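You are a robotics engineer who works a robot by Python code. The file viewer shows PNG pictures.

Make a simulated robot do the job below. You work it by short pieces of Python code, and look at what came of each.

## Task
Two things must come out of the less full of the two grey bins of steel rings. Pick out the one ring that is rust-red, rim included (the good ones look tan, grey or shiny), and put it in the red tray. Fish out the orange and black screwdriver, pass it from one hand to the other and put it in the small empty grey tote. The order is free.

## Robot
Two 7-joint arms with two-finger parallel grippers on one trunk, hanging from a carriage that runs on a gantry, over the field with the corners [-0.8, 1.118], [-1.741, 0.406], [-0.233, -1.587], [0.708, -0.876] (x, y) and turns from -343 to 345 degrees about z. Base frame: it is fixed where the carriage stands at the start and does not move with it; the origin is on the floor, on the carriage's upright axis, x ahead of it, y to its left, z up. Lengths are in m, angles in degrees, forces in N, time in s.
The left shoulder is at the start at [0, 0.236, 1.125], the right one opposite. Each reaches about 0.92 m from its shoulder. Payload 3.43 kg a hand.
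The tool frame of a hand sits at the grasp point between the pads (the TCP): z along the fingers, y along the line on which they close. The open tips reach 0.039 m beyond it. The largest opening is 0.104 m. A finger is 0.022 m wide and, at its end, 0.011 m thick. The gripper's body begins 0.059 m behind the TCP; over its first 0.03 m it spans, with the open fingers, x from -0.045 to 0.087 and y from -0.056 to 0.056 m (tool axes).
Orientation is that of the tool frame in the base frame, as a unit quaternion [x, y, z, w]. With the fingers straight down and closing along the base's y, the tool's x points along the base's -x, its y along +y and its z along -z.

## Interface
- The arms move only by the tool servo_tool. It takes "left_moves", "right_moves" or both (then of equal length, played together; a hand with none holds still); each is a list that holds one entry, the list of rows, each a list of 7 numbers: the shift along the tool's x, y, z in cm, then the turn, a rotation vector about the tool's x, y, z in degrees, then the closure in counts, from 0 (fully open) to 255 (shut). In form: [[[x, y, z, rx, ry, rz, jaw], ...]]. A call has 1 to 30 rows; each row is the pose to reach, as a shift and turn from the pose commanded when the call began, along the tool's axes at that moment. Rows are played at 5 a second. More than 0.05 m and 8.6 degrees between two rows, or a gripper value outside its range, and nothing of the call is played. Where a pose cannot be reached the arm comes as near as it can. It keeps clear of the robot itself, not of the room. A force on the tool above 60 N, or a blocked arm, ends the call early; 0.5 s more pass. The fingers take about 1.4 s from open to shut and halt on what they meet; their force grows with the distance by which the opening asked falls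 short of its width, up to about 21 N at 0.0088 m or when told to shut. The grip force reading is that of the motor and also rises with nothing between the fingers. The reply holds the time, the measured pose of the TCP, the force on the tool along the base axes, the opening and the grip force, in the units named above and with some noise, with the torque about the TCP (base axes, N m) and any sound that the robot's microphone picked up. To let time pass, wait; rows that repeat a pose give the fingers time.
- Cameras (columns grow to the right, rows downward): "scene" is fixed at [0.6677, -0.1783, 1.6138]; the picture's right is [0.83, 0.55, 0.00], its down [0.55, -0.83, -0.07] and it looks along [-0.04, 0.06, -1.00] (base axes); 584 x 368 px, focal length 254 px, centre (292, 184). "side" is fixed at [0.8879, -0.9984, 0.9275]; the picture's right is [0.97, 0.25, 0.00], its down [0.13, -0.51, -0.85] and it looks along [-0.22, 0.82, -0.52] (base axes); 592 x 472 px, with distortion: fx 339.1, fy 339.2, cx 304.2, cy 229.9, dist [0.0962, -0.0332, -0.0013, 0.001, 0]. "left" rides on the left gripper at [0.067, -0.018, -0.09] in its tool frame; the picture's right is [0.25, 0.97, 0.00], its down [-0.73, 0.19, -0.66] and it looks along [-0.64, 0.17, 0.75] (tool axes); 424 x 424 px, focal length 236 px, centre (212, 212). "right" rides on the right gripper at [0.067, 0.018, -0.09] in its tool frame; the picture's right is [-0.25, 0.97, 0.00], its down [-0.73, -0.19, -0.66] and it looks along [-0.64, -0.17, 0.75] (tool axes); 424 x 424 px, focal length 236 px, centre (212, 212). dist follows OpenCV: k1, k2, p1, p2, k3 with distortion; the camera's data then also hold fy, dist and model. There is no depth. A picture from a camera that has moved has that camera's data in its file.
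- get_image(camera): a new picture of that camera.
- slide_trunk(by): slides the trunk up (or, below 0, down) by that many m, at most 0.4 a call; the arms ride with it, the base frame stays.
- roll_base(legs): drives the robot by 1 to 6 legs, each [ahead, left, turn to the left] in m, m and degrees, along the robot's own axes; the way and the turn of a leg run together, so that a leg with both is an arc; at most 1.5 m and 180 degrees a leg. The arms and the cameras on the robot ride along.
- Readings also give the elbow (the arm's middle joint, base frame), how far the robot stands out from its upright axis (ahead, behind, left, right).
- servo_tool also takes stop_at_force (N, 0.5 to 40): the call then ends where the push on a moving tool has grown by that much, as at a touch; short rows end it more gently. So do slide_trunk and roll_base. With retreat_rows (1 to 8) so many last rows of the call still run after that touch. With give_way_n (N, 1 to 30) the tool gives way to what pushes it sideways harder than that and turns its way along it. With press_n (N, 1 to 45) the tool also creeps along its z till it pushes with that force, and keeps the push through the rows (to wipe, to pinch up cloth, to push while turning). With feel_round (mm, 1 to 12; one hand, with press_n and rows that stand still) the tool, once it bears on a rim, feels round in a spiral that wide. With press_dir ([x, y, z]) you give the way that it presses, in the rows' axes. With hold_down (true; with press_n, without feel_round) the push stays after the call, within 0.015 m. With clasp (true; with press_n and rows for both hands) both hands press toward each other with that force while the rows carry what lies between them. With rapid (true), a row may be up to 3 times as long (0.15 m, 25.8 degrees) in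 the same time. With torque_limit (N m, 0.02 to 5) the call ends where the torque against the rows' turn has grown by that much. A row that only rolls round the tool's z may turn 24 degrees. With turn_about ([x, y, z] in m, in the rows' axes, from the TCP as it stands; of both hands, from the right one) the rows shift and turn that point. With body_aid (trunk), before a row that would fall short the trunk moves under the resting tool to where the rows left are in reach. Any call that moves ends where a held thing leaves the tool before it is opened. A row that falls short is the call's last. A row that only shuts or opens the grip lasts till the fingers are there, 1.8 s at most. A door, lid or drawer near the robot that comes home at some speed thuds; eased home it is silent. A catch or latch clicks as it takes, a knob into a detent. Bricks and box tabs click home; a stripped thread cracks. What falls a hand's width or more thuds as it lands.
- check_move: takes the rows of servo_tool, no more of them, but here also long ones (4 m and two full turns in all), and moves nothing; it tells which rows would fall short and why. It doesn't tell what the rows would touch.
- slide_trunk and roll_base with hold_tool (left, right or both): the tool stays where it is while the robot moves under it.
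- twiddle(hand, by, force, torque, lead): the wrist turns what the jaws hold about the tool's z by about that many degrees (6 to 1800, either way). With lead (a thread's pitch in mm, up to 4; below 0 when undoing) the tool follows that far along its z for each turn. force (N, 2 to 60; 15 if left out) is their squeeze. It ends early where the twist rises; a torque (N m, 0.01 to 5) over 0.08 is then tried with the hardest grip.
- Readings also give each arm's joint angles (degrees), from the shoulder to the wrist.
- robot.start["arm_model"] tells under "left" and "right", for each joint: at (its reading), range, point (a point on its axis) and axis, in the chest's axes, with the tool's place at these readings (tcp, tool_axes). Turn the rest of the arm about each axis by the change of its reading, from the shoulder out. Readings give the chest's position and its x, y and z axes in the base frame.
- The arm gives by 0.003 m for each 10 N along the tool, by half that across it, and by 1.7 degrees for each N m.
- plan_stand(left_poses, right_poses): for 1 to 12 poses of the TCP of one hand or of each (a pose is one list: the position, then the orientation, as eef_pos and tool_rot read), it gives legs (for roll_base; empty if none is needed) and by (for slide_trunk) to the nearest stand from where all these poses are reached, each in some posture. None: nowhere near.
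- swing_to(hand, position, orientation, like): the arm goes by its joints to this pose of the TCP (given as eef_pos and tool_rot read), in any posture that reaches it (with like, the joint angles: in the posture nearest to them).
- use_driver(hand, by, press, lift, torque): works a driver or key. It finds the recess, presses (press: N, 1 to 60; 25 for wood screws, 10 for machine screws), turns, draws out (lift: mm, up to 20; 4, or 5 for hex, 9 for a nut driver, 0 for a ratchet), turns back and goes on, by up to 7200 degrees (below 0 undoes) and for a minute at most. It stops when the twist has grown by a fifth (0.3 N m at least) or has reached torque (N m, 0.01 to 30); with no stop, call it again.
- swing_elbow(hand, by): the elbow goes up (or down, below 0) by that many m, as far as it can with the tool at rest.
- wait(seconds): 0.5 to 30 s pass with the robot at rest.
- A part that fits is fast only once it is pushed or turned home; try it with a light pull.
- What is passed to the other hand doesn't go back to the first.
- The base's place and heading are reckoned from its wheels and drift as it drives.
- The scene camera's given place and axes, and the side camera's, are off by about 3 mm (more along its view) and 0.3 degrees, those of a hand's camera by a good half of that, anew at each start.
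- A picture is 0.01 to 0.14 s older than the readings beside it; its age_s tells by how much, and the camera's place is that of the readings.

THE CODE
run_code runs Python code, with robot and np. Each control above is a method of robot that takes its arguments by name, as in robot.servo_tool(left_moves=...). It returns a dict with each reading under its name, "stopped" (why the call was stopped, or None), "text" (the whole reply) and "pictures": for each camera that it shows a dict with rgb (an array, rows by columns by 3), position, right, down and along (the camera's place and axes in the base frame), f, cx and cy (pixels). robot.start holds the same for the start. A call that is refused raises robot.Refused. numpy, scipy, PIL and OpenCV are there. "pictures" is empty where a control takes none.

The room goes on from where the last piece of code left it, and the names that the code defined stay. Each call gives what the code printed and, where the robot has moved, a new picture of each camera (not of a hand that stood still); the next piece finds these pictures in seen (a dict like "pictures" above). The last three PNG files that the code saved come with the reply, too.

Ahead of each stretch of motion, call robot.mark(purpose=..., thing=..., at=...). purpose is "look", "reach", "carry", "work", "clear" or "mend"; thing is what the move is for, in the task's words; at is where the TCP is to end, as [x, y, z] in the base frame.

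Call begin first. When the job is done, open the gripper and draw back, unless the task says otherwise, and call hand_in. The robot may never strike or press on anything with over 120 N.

Request:
begin()

```text
The code runs in /workdir/runs/start0.
time: 0.0
left_eef_pos: [0.3273, 0.041, 0.8615]
left_tool_rot: [0.0, 1.0, 0.0, 0.001]
left_contact_force: [-0.5, 0.3, 0.1]
left_ft_torque: [0.01, -0.01, 0.0]
left_grip_width: 0.1041
left_gripper_force: 0.0
left_joint angles: [-30.7, -46.5, 95.1, 68.8, 71.9, -161.4, 102.6]
left_elbow: [0.0242, 0.2218, 0.9339]
right_eef_pos: [0.3086, -0.2596, 0.7958]
right_tool_rot: [0.0, 1.0, 0.0, 0.001]
right_contact_force: [0.3, 0.1, 0.6]
right_ft_torque: [0.0, 0.01, -0.02]
right_grip_width: 0.104
right_gripper_force: 0.1
right_joint angles: [4.4, -62.5, 81.3, 92.2, 57.2, -144.2, 52.8]
right_elbow: [-0.0549, -0.2305, 0.9073]
trunk travel left (down, up): [-0.138, 0.502]
robot x, y, heading: [0.0011, 0.0001, -0.2]
stands out: [0.383, 0.217, 0.378, 0.326]
chest position: [-0.0002, 0.0003, 1.1255]
chest axes: [[1.0, 0.0, 0.0], [0.0, 1.0, 0.0], [0.0, 0.0, 1.0]]
at 0 s; pictures: scene, right, left, side
```

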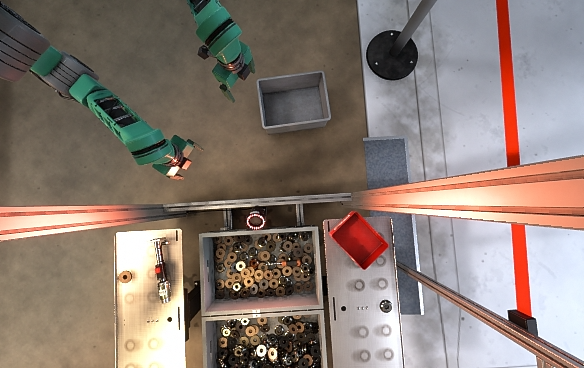

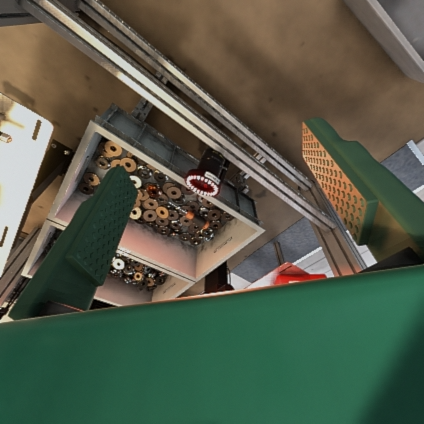

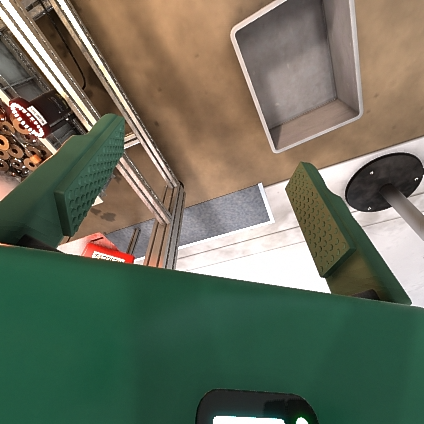

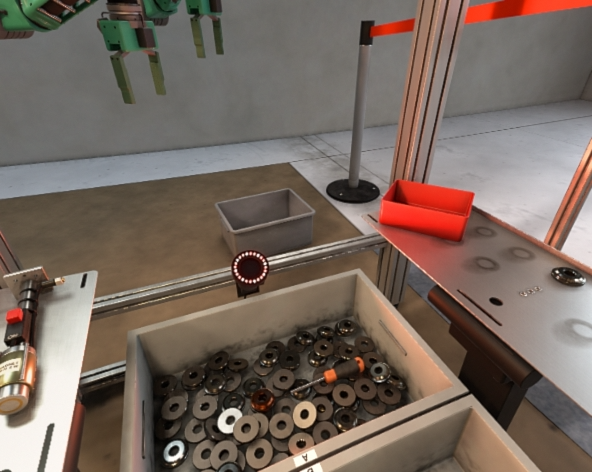

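```python
from PIL import Image
import cv2
st=robot.start
print([k for k in st])
for k,p in st['pictures'].items():
    print(k,{a:(b if a!='rgb' else b.shape) for a,b in p.items()})
print(st['arm_model'])
def save(name,img,box=None,s=3):
    im=Image.fromarray(img)
    if box: im=im.crop(box)
    im=im.resize((int(im.width*s),int(im.height*s)),Image.LANCZOS)
    im.save(name)
P=st['pictures']
save('a.png',P['scene']['rgb'],(180,190,420,368),5)
save('b.png',P['side']['rgb'],(110,240,490,472),3.5)
save('c.png',P['right']['rgb'],(40,90,290,320),4.5)
```

```text
['stopped', 'text', 'time', 'left_eef_pos', 'left_tool_rot', 'left_contact_force', 'left_ft_torque', 'left_grip_width', 'left_gripper_force', 'left_joint angles', 'left_elbow', 'right_eef_pos', 'right_tool_rot', 'right_contact_force', 'right_ft_torque', 'right_grip_width', 'right_gripper_force', 'right_joint angles', 'right_elbow', 'trunk travel left (down, up)', 'robot x, y, heading', 'stands out', 'chest position', 'chest axes', 'pictures', 'arm_model']
scene {'position': array([ 0.6677, -0.1783,  1.6138]), 'right': array([0.8338, 0.552 , 0.    ]), 'down': array([ 0.5506, -0.8316, -0.0726]), 'along': array([-0.0401,  0.0605, -0.9974]), 'f': 254.4, 'cx': 292.0, 'cy': 184.0, 'age_s': 0.042, 'rgb': (368, 584, 3)}
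right {'position': array([ 0.2416, -0.2419,  0.8845]), 'right': array([2.547e-01, 9.670e-01, 7.000e-04]), 'down': array([ 0.7284, -0.1923,  0.6576]), 'along': array([ 0.636 , -0.167 , -0.7534]), 'f': 235.7, 'cx': 212.0, 'cy': 212.0, 'age_s': 0.027, 'rgb': (424, 424, 3)}
left {'position': array([0.2603, 0.0251, 0.9506]), 'right': array([-2.528e-01,  9.675e-01, -9.000e-04]), 'down': array([0.7291, 0.1912, 0.6571]), 'along': array([ 0.636 ,  0.1655, -0.7538]), 'f': 235.7, 'cx': 212.0, 'cy': 212.0, 'age_s': 0.029, 'rgb': (424, 424, 3)}
side {'position': array([ 0.8879, -0.9984,  0.9275]), 'right': array([0.967 , 0.2548, 0.    ]), 'down': array([ 0.1331, -0.5052, -0.8527]), 'along': array([-0.2173,  0.8245, -0.5225]), 'f': 339.1, 'cx': 304.2, 'cy': 229.9, 'fy': 339.2, 'dist': array([ 0.0962, -0.0332, -0.0013,  0.001 ,  0.    ]), 'model': 'radial', 'age_s': 0.038, 'rgb': (472, 592, 3)}
{'left': {'at': [-30.72, -46.47, 95.11, 68.78, 71.85, -161.38, 102.57], 'range': [[-107.0, 107.0], [-66.0, 124.0], [-26.0, 95.0], [2.0, 147.0], [-164.0, 164.0], [-164.0, 164.0], [-172.0, 172.0]], 'point': [[0.0, 0.2359, 0.1028], [0.0, 0.2359, 0.0], [-0.1008, 0.2958, -0.1114], [0.0249, 0.2211, -0.19], [0.1317, 0.1577, -0.1678], [0.3271, 0.0415, -0.0499], [0.3271, 0.0415, -0.1199]], 'axis': [[0.0, 0.0, 1.0], [-0.5108, -0.8597, 0.0], [-0.5108, -0.8597, 0.0], [-0.5108, -0.8597, 0.0], [-0.7631, 0.4534, -0.4606], [-0.8453, 0.1885, 0.5], [-0.0002, 0.0001, 1.0]], 'slides': [False, False, False, False, False, False, False], 'tcp': [0.3272, 0.0415, -0.2644], 'tool_axes': [[-1.0, 0.0001, -0.0002], [0.0001, 1.0, -0.0001], [0.0002, -0.0001, -1.0]]}, 'right': {'at': [4.4, -62.54, 81.33, 92.2, 57.17, -144.24, 52.77], 'range': [[-107.0, 107.0], [-66.0, 124.0], [-26.0, 95.0], [2.0, 147.0], [-164.0, 164.0], [-164.0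, 164.0], [-172.0, 172.0]], 'point': [[0.0, -0.2359, 0.1028], [0.0, -0.2359, 0.0], [-0.1431, -0.2249, -0.0745], [-0.0557, -0.2316, -0.2155], [0.0699, -0.2413, -0.2074], [0.3083, -0.2596, -0.1156], [0.3083, -0.2596, -0.1856]], 'axis': [[0.0, 0.0, -1.0], [-0.0768, -0.997, 0.0], [-0.0768, -0.997, 0.0], [-0.0768, -0.997, 0.0], [0.9309, -0.0717, 0.3583], [0.6895, -0.5239, -0.5002], [0.0, -0.0001, -1.0]], 'slides': [False, False, False, False, False, False, False], 'tcp': [0.3083, -0.2597, -0.3301], 'tool_axes': [[-1.0, 0.0, 0.0], [0.0, 1.0, -0.0001], [0.0, -0.0001, -1.0]]}}
at 0 s; pictures: a.png, b.png, c.png
```

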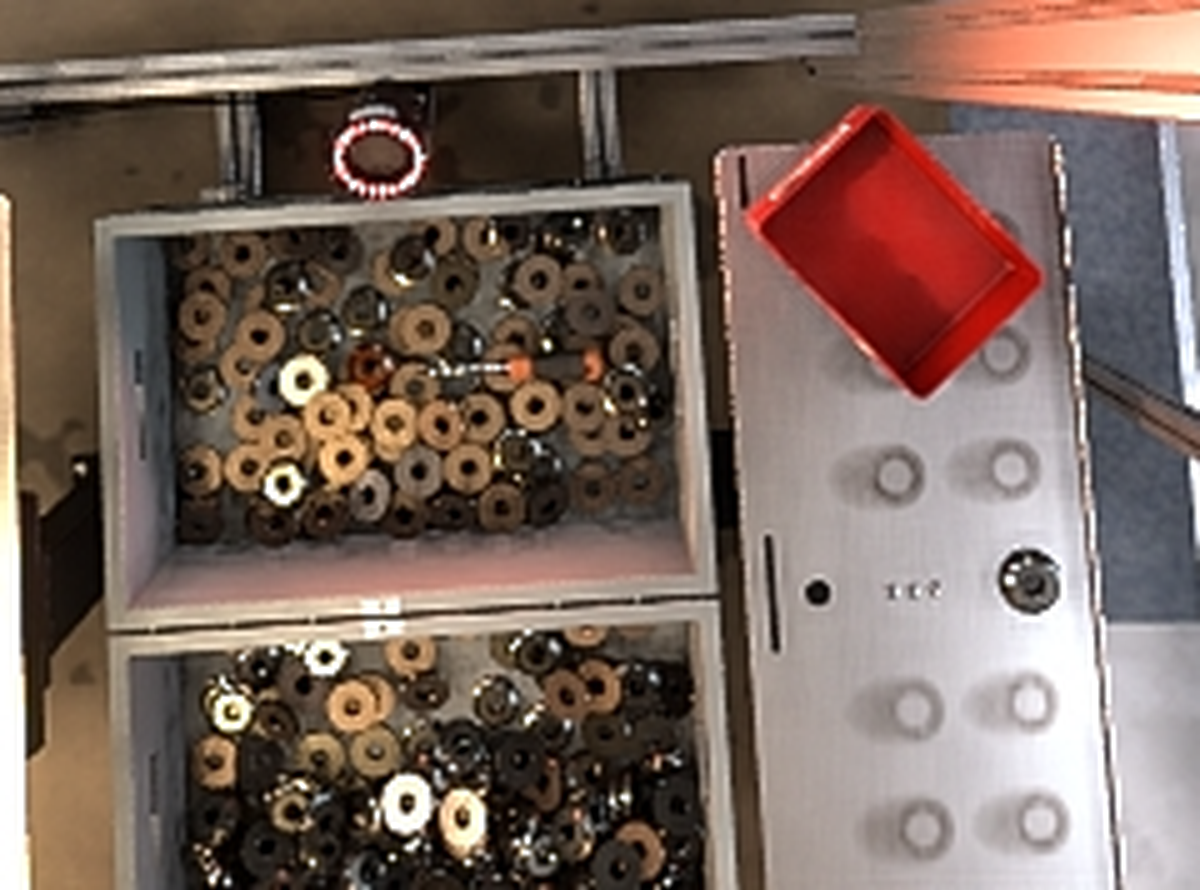

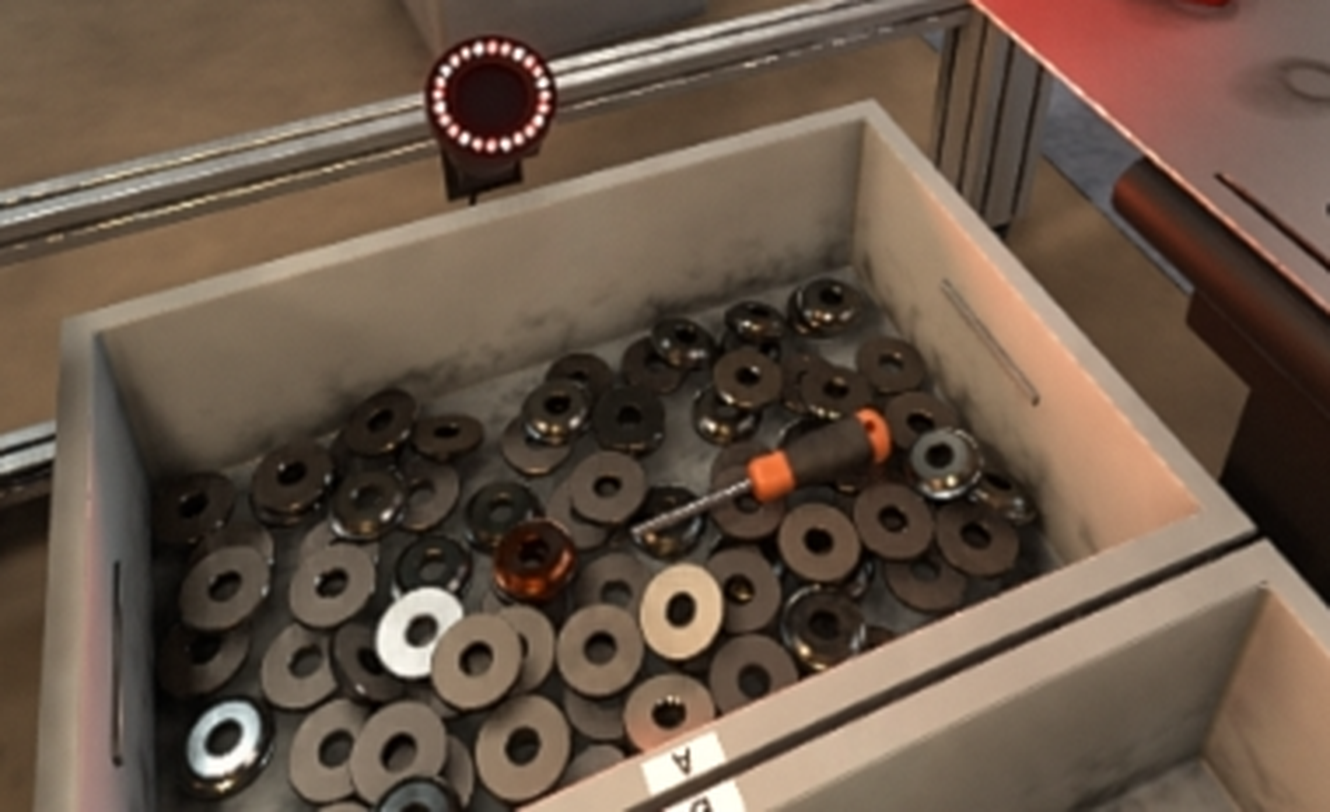

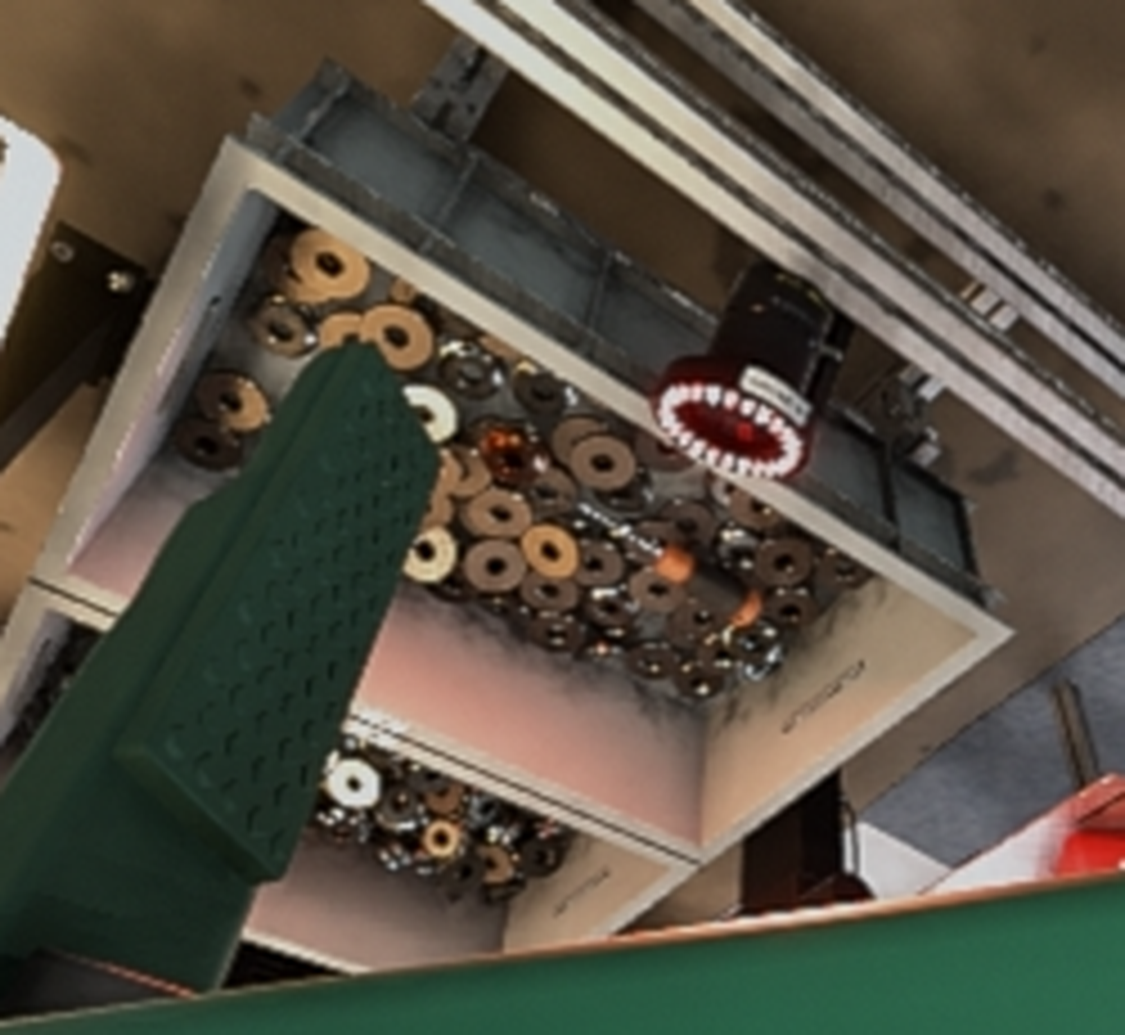

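```python
from scipy.spatial.transform import Rotation as Rot
np.set_printoptions(precision=4,suppress=True,linewidth=150)
def ray(p,uv):
    u,v=uv
    if 'dist' in p:
        K=np.array([[p['f'],0,p['cx']],[0,p['fy'],p['cy']],[0,0,1]])
        x,y=cv2.undistortPoints(np.array([[[u,v]]],float),K,np.array(p['dist']))[0,0]
    else: x,y=(u-p['cx'])/p['f'],(v-p['cy'])/p['f']
    d=x*np.array(p['right'])+y*np.array(p['down'])+np.array(p['along'])
    return np.array(p['position']),d/np.linalg.norm(d)
def proj(p,X):
    d=np.array(X,float)-p['position']
    c=np.array([d@p['right'],d@p['down'],d@p['along']])
    if 'dist' in p:
        K=np.array([[p['f'],0,p['cx']],[0,p['fy'],p['cy']],[0,0,1]])
        return cv2.projectPoints(c[None],np.zeros(3),np.zeros(3),K,np.array(p['dist']))[0][0,0]
    return np.array([p['cx']+p['f']*c[0]/c[2],p['cy']+p['f']*c[1]/c[2]])
def tri(*obs):
    A=np.zeros((3,3));b=np.zeros(3);rs=[]
    for p,uv in obs:
        o,d=ray(p,uv);M=np.eye(3)-np.outer(d,d);A+=M;b+=M@o;rs.append((o,d))
    X=np.linalg.solve(A,b)
    return X,np.array([np.linalg.norm(np.cross(X-o,d)) for o,d in rs])
def onz(p,uv,z):
    o,d=ray(p,uv);return o+d*(z-o[2])/d[2]
A=lambda x,y:(P['scene'],(180+x/5,190+y/5))
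B=lambda x,y:(P['side'],(110+x/3.5,240+y/3.5))
C=lambda x,y:(P['right'],(40+x/4.5,90+y/4.5))
print('ring',tri(A(371,366),B(535,552),C(513,452)))
print('sd collar',tri(A(519,367),B(770,476),C(677,565)))
print('sd end',tri(A(594,363),B(876,433),C(747,609)))
print('sd tip',tri(A(433,372),B(634,532),C(581,508)))
print('bin c1',tri(A(96,220),B(63,320),C(229,135)))
print('bin c2',tri(A(690,182),B(873,99),C(1015,631)))
print('bin c3',tri(A(718,594),B(1258,533),C(697,860)))
print('bin c4',tri(A(107,630),C(30,578)))
print('ringlight',tri(A(379,157),B(490,96),C(733,428)))
print('floor corner',tri(A(668,212),B(853,268)), tri(A(172,548),C(165,453)))
save('a.png',P['scene']['rgb'],(230,40,430,280),5)
save('b.png',P['side']['rgb'],(200,140,592,330),3.5)
save('c.png',P['left']['rgb'],(0,0,424,300),3)
```

```text
ring (array([ 0.6762, -0.5696,  0.1921]), array([0.0019, 0.0023, 0.0038]))
sd collar (array([ 0.8145, -0.4796,  0.1997]), array([0.0015, 0.0009, 0.0012]))
sd end (array([ 0.8794, -0.4317,  0.2038]), array([0.0024, 0.0017, 0.0026]))
sd tip (array([ 0.7374, -0.5382,  0.1947]), array([0.002 , 0.0022, 0.0013]))
bin c1 (array([ 0.3649, -0.5683,  0.3225]), array([0.002 , 0.0009, 0.0012]))
bin c2 (array([ 0.843 , -0.2086,  0.3223]), array([0.0025, 0.001 , 0.0031]))
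bin c3 (array([ 1.0837, -0.5319,  0.3203]), array([0.0046, 0.0033, 0.0073]))
bin c4 (array([ 0.6032, -0.8846,  0.3274]), array([0.001, 0.001]))
ringlight (array([ 0.5719, -0.3516,  0.3802]), array([0.0017, 0.0008, 0.0013]))
floor corner (array([ 0.8518, -0.2519,  0.1779]), array([0.0083, 0.0083])) (array([ 0.607 , -0.8518,  0.1824]), array([0.0014, 0.0014]))
at 0 s; pictures: a.png, b.png, c.png
```

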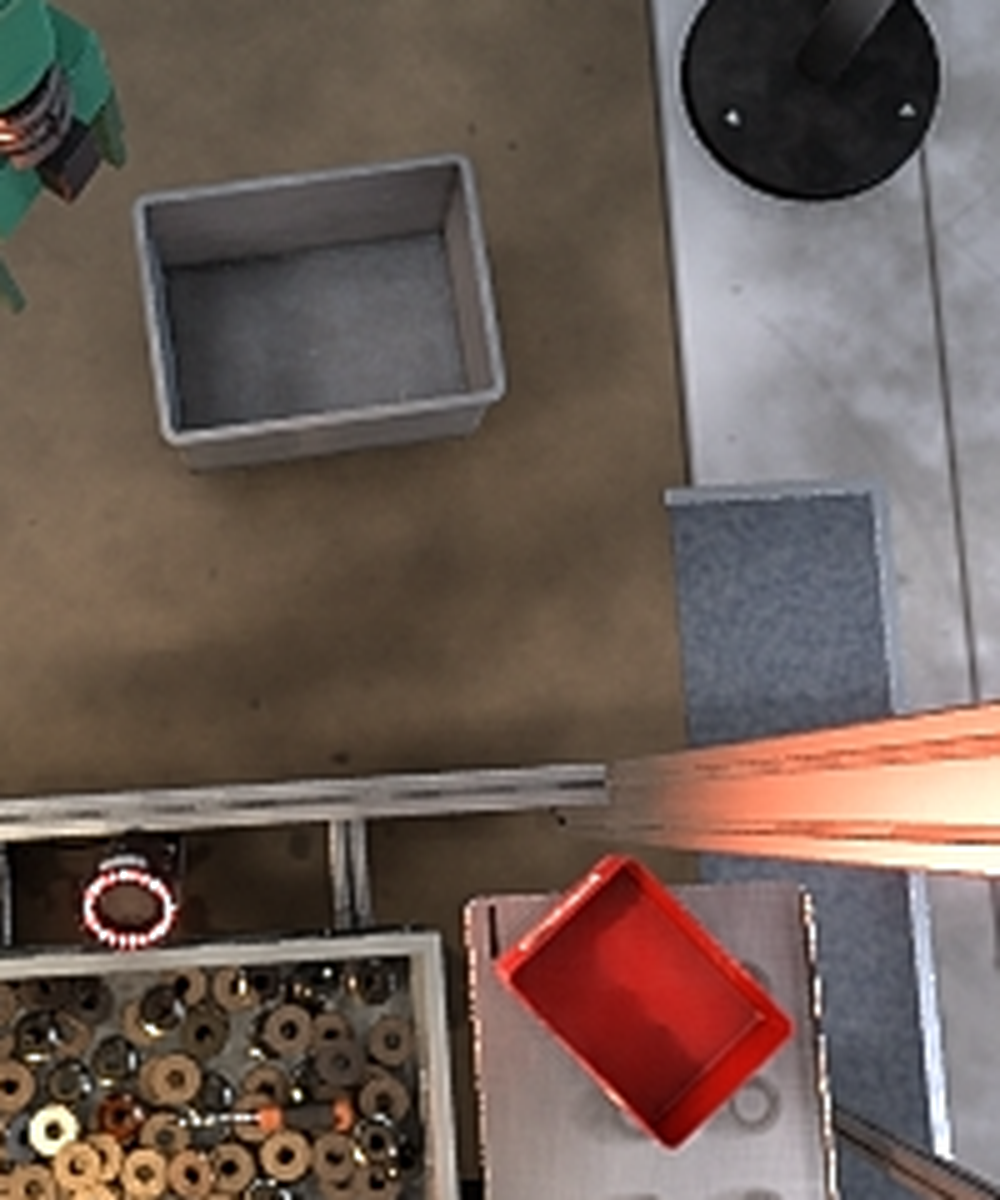

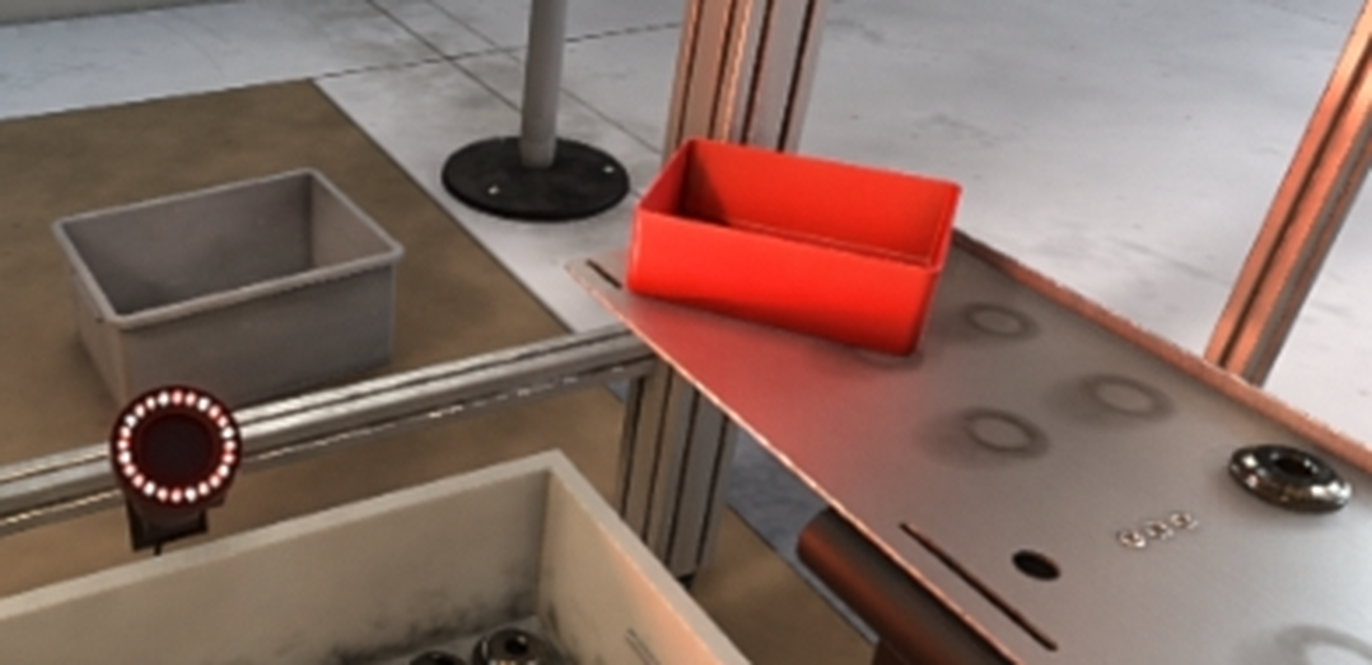

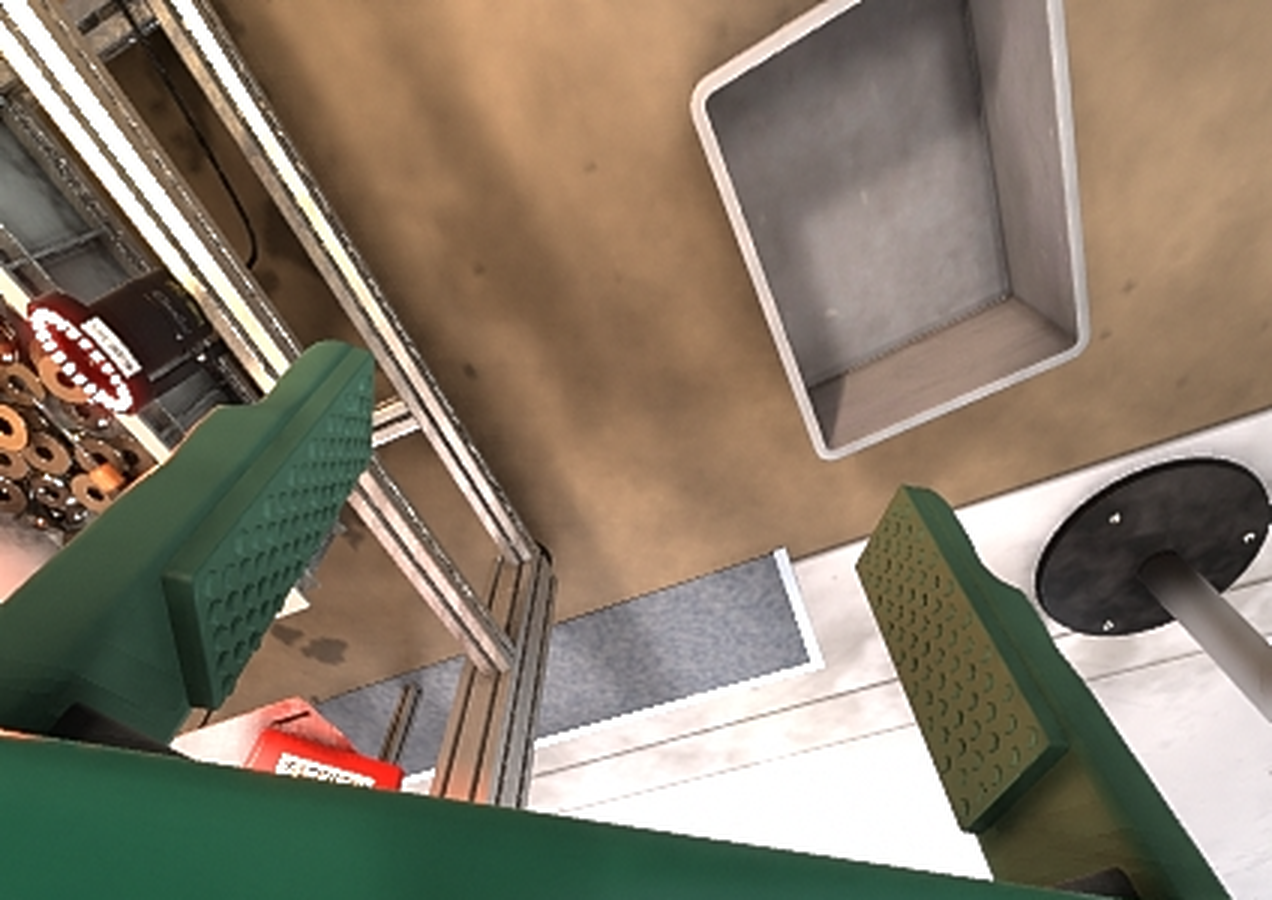

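```python
A2=lambda x,y:(P['scene'],(230+x/5,40+y/5))
B2=lambda x,y:(P['side'],(200+x/3.5,140+y/3.5))
L2=lambda x,y:(P['left'],(x/3,y/3))
print('tote',tri(A2(137,203),B2(52,222)),tri(A2(465,155),B2(312,170),L2(1085,350)),tri(A2(503,395),B2(404,253),L2(826,459)),tri(A2(170,443),B2(118,327),L2(692,90)))
print('tote floor',tri(A2(442,232),L2(1008,295)))
print('tray',tri(A2(497,967),B2(637,207)),tri(A2(618,853),B2(690,140)),tri(A2(796,1026),B2(962,185)),tri(A2(673,1149),B2(940,268)))
print('table corner',tri(A2(466,900),B2(566,265)))
print('hole',tri(A(818,592),B2(1036,564)),'ring',tri(A(1029,580),B2(1290,470)))
print('beam end',tri(A2(604,785),L2(500,660)))
for z in (0.0,0.3,0.6,0.9,1.2):
    print(z,onz(P['scene'],(352,200),z),onz(P['scene'],(165,210),z))
save('a.png',P['scene']['rgb'],None,2.6)
save('b.png',P['side']['rgb'],None,2.5)
save('c.png',P['right']['rgb'],None,2.5)
```

```text
tote (array([0.1083, 0.2984, 0.1848]), array([0.0024, 0.0024])) (array([0.3964, 0.5569, 0.1823]), array([0.0019, 0.0004, 0.0023])) (array([0.5868, 0.3443, 0.1785]), array([0.0014, 0.0015, 0.0026])) (array([0.2966, 0.0858, 0.1742]), array([0.0022, 0.0023, 0.0044]))
tote floor (array([ 0.3942,  0.546 , -0.0013]), array([0.0032, 0.0032]))
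tray (array([ 0.8744, -0.1988,  0.5421]), array([0.006, 0.006])) (array([ 0.9074, -0.0634,  0.541 ]), array([0.0055, 0.0055])) (array([ 1.1038, -0.103 ,  0.5416]), array([0.0018, 0.0018])) (array([ 1.0712, -0.2438,  0.5437]), array([0.0017, 0.0017]))
table corner (array([ 0.8294, -0.166 ,  0.4707]), array([0.0028, 0.0028]))
hole (array([ 1.1089, -0.4371,  0.473 ]), array([0.0012, 0.0012])) ring (array([ 1.2531, -0.3267,  0.4817]), array([0.0024, 0.0024]))
beam end (array([0.9075, 0.0137, 0.284 ]), array([0.0015, 0.0015]))
0.0 [0.9756 0.0446 0.    ] [ 0.0252 -0.6602  0.    ]
0.3 [0.9184 0.0032 0.3   ] [ 0.1446 -0.5706  0.3   ]
0.6 [ 0.8611 -0.0383  0.6   ] [ 0.2641 -0.481   0.6   ]
0.9 [ 0.8039 -0.0797  0.9   ] [ 0.3835 -0.3915  0.9   ]
1.2 [ 0.7467 -0.1211  1.2   ] [ 0.5029 -0.3019  1.2   ]
at 0 s; pictures: a.png, b.png, c.png
```

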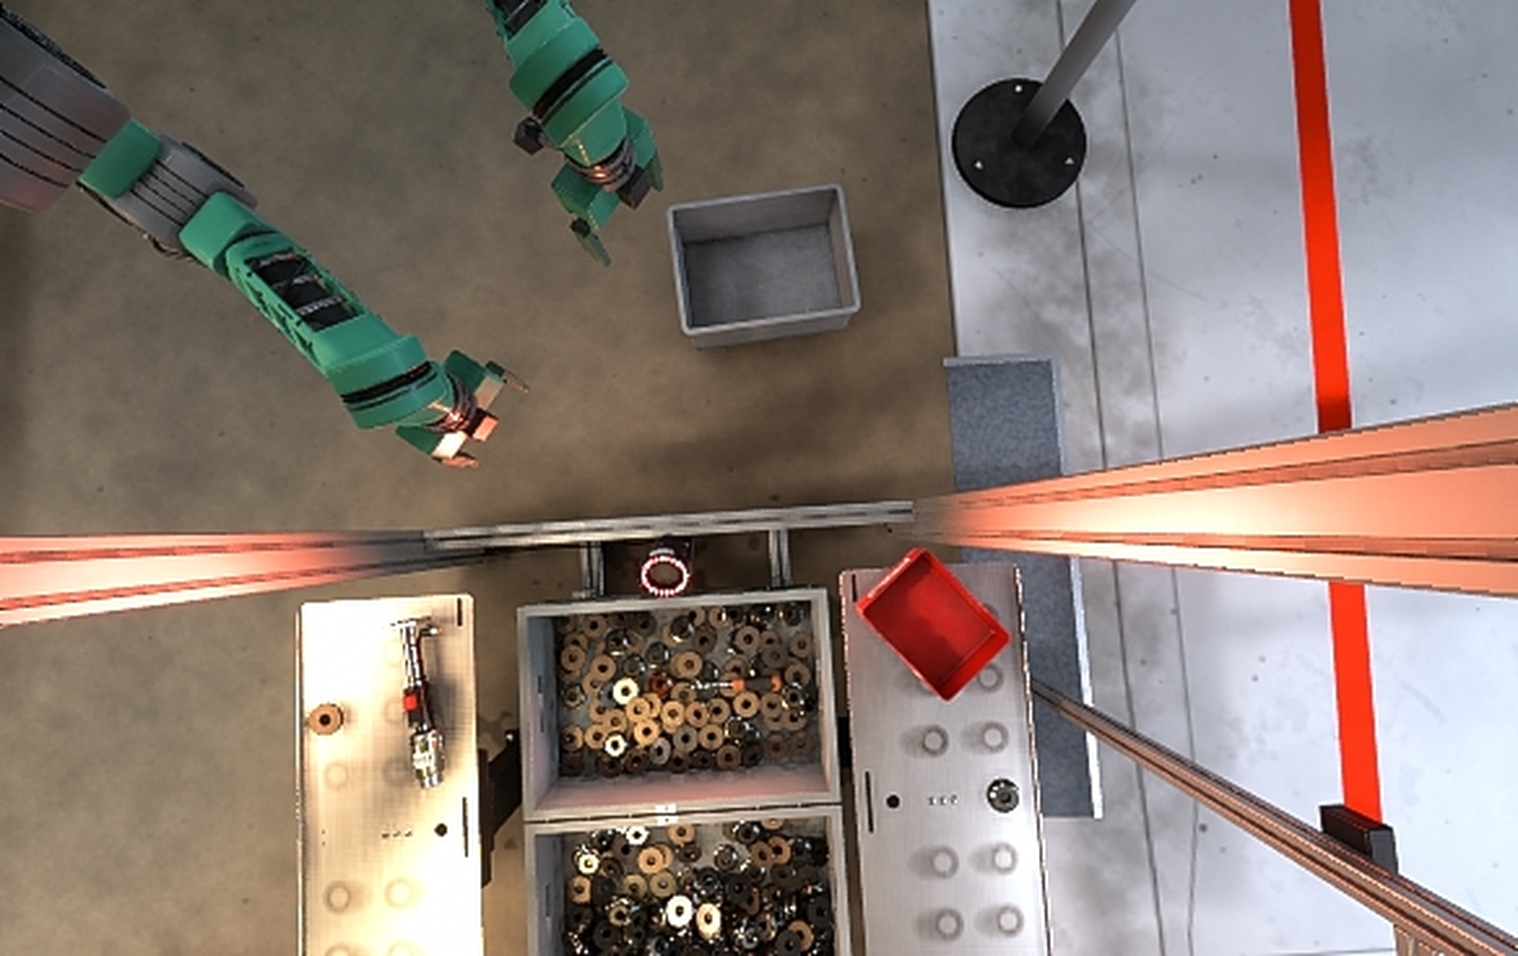

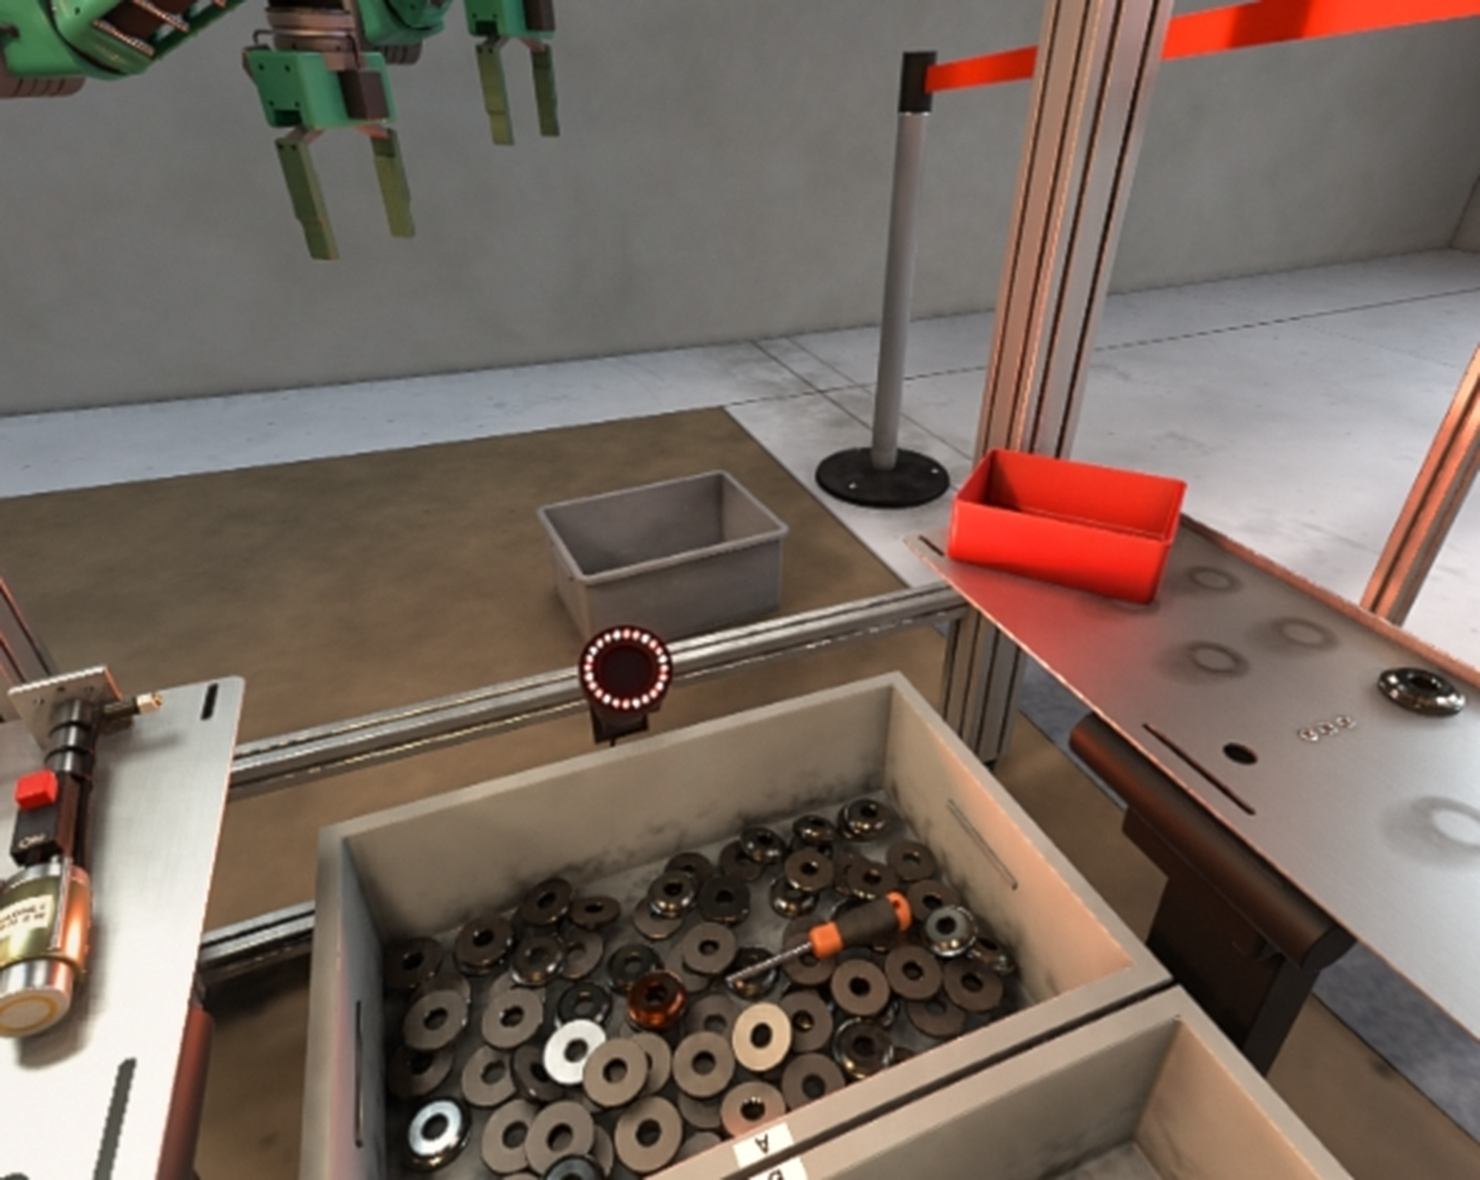

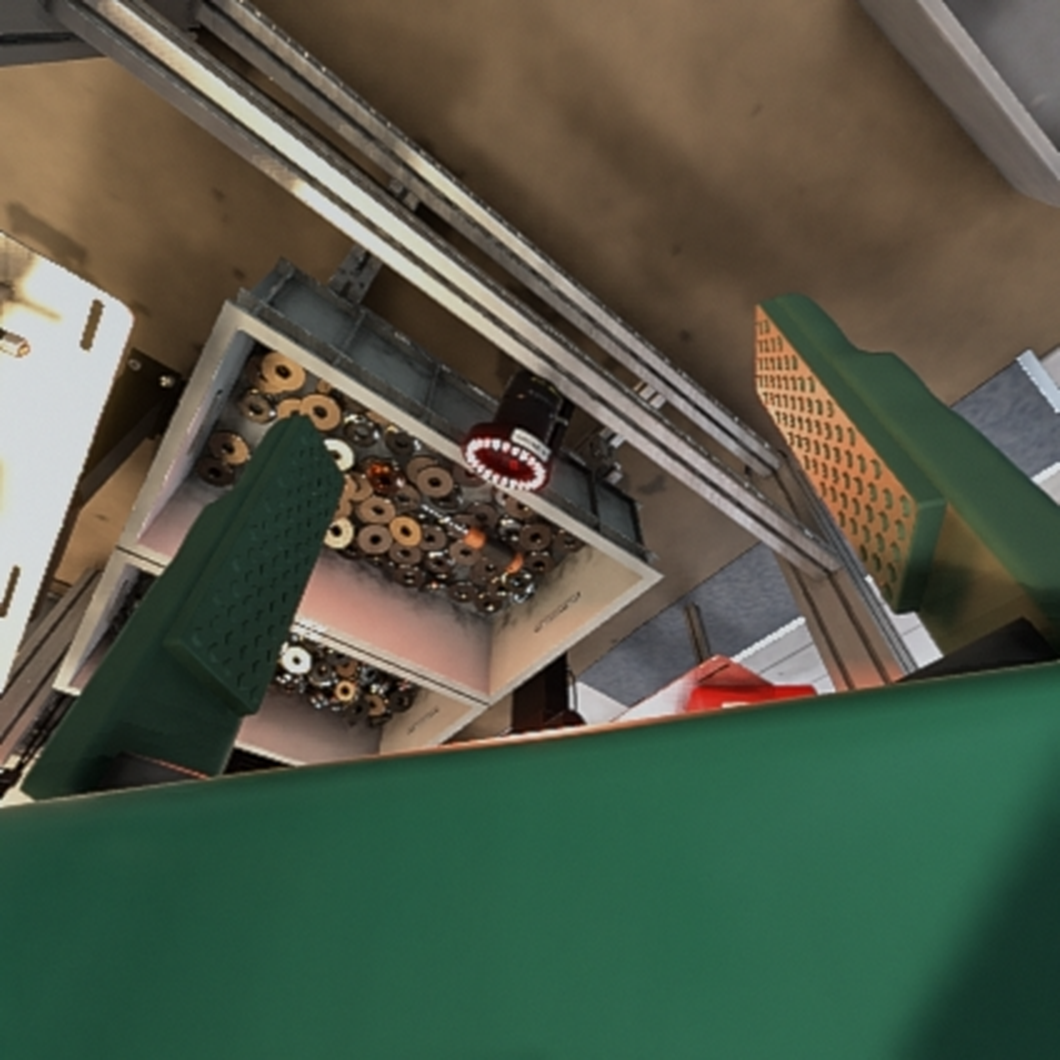

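```python
def avg(cam,n=6):
    ims=[]
    for i in range(n):
        r=robot.get_image(camera=cam); p=r['pictures'][cam]; ims.append(p['rgb'].astype(float))
    p=dict(p); p['rgb']=np.clip(np.mean(ims,0),0,255).astype(np.uint8); return p
def gam(img,g=0.7): return (255*(img/255.)**g).astype(np.uint8)
S0=avg('side'); T0=avg('scene'); R0=avg('right')
save('a.png',gam(S0['rgb']),(210,345,400,450),7.5)
save('b.png',gam(T0['rgb']),(228,240,318,290),14)
save('c.png',gam(R0['rgb']),(125,160,225,245),12)
th=np.radians(36.96); EU=np.array([np.cos(th),np.sin(th),0]); EF=np.array([np.sin(th),-np.cos(th),0]); EZ=np.array([0,0,1.])
def cell(X): X=np.array(X,float); return np.array([X@EU,X@EF,X[2]])
def W(u,f,z): return u*EU+f*EF+z*EZ
def Rdown(yaw): return (Rot.from_euler('z',yaw,degrees=True)*Rot.from_quat([0,1,0,0]))
def pose(X,R): return list(map(float,X))+list(map(float,R.as_quat()))
ring=np.array([0.6762,-0.5696,0.1921]); sd=np.array([0.847,-0.4557,0.202]); tray=np.array([0.989,-0.152,0.475]); tote=np.array([0.347,0.321,0])
for n,X in dict(ring=ring,sd=sd,tray=tray,tote=tote).items(): print(n,cell(X))
for hand in ('left','right'):
  for n,ps in dict(ring=[pose(ring+[0,0,.03],Rdown(-20))],sd=[pose(sd+[0,0,.03],Rdown(37))],all=[pose(ring+[0,0,.03],Rdown(-20)),pose(sd+[0,0,.03],Rdown(37)),pose(tray+[0,0,.05],Rdown(0))],tote=[pose(tote+[0,0,.12],Rdown(0))]).items():
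    try:
        r=robot.plan_stand(**{hand+'_poses':ps}); print(hand,n,r.get('text') if r else r)
    except Exception as e: print(hand,n,e)
```

```text
ring [0.1978 0.8617 0.1921]
sd [0.4028 0.8734 0.202 ]
tray [0.6989 0.7161 0.475 ]
tote [ 0.4703 -0.0479  0.    ]
left ring legs: [[0.6245, -0.77, 0.0]]
by: -0.1
left sd legs: [[0.5699, -0.6978, 0.0], [0.0, 0.0, -30.0]]
by: -0.1
left all legs: [[0.5884, -0.7223, 0.0], [0.0, 0.0, -15.0]]
by: -0.1
left tote legs: None
by: None
right ring legs: [[0.4255, -0.507, 0.0], [0.0, 0.0, 30.0]]
by: -0.1
right sd legs: [[0.4362, -0.5211, 0.0], [0.0, 0.0, 60.0]]
by: -0.1
right all legs: [[0.5084, -0.6165, 0.0], [0.0, 0.0, 90.0]]
by: -0.1
right tote legs: None
by: None
at 0 s; pictures: scene, side, a.png, b.png, c.png
```

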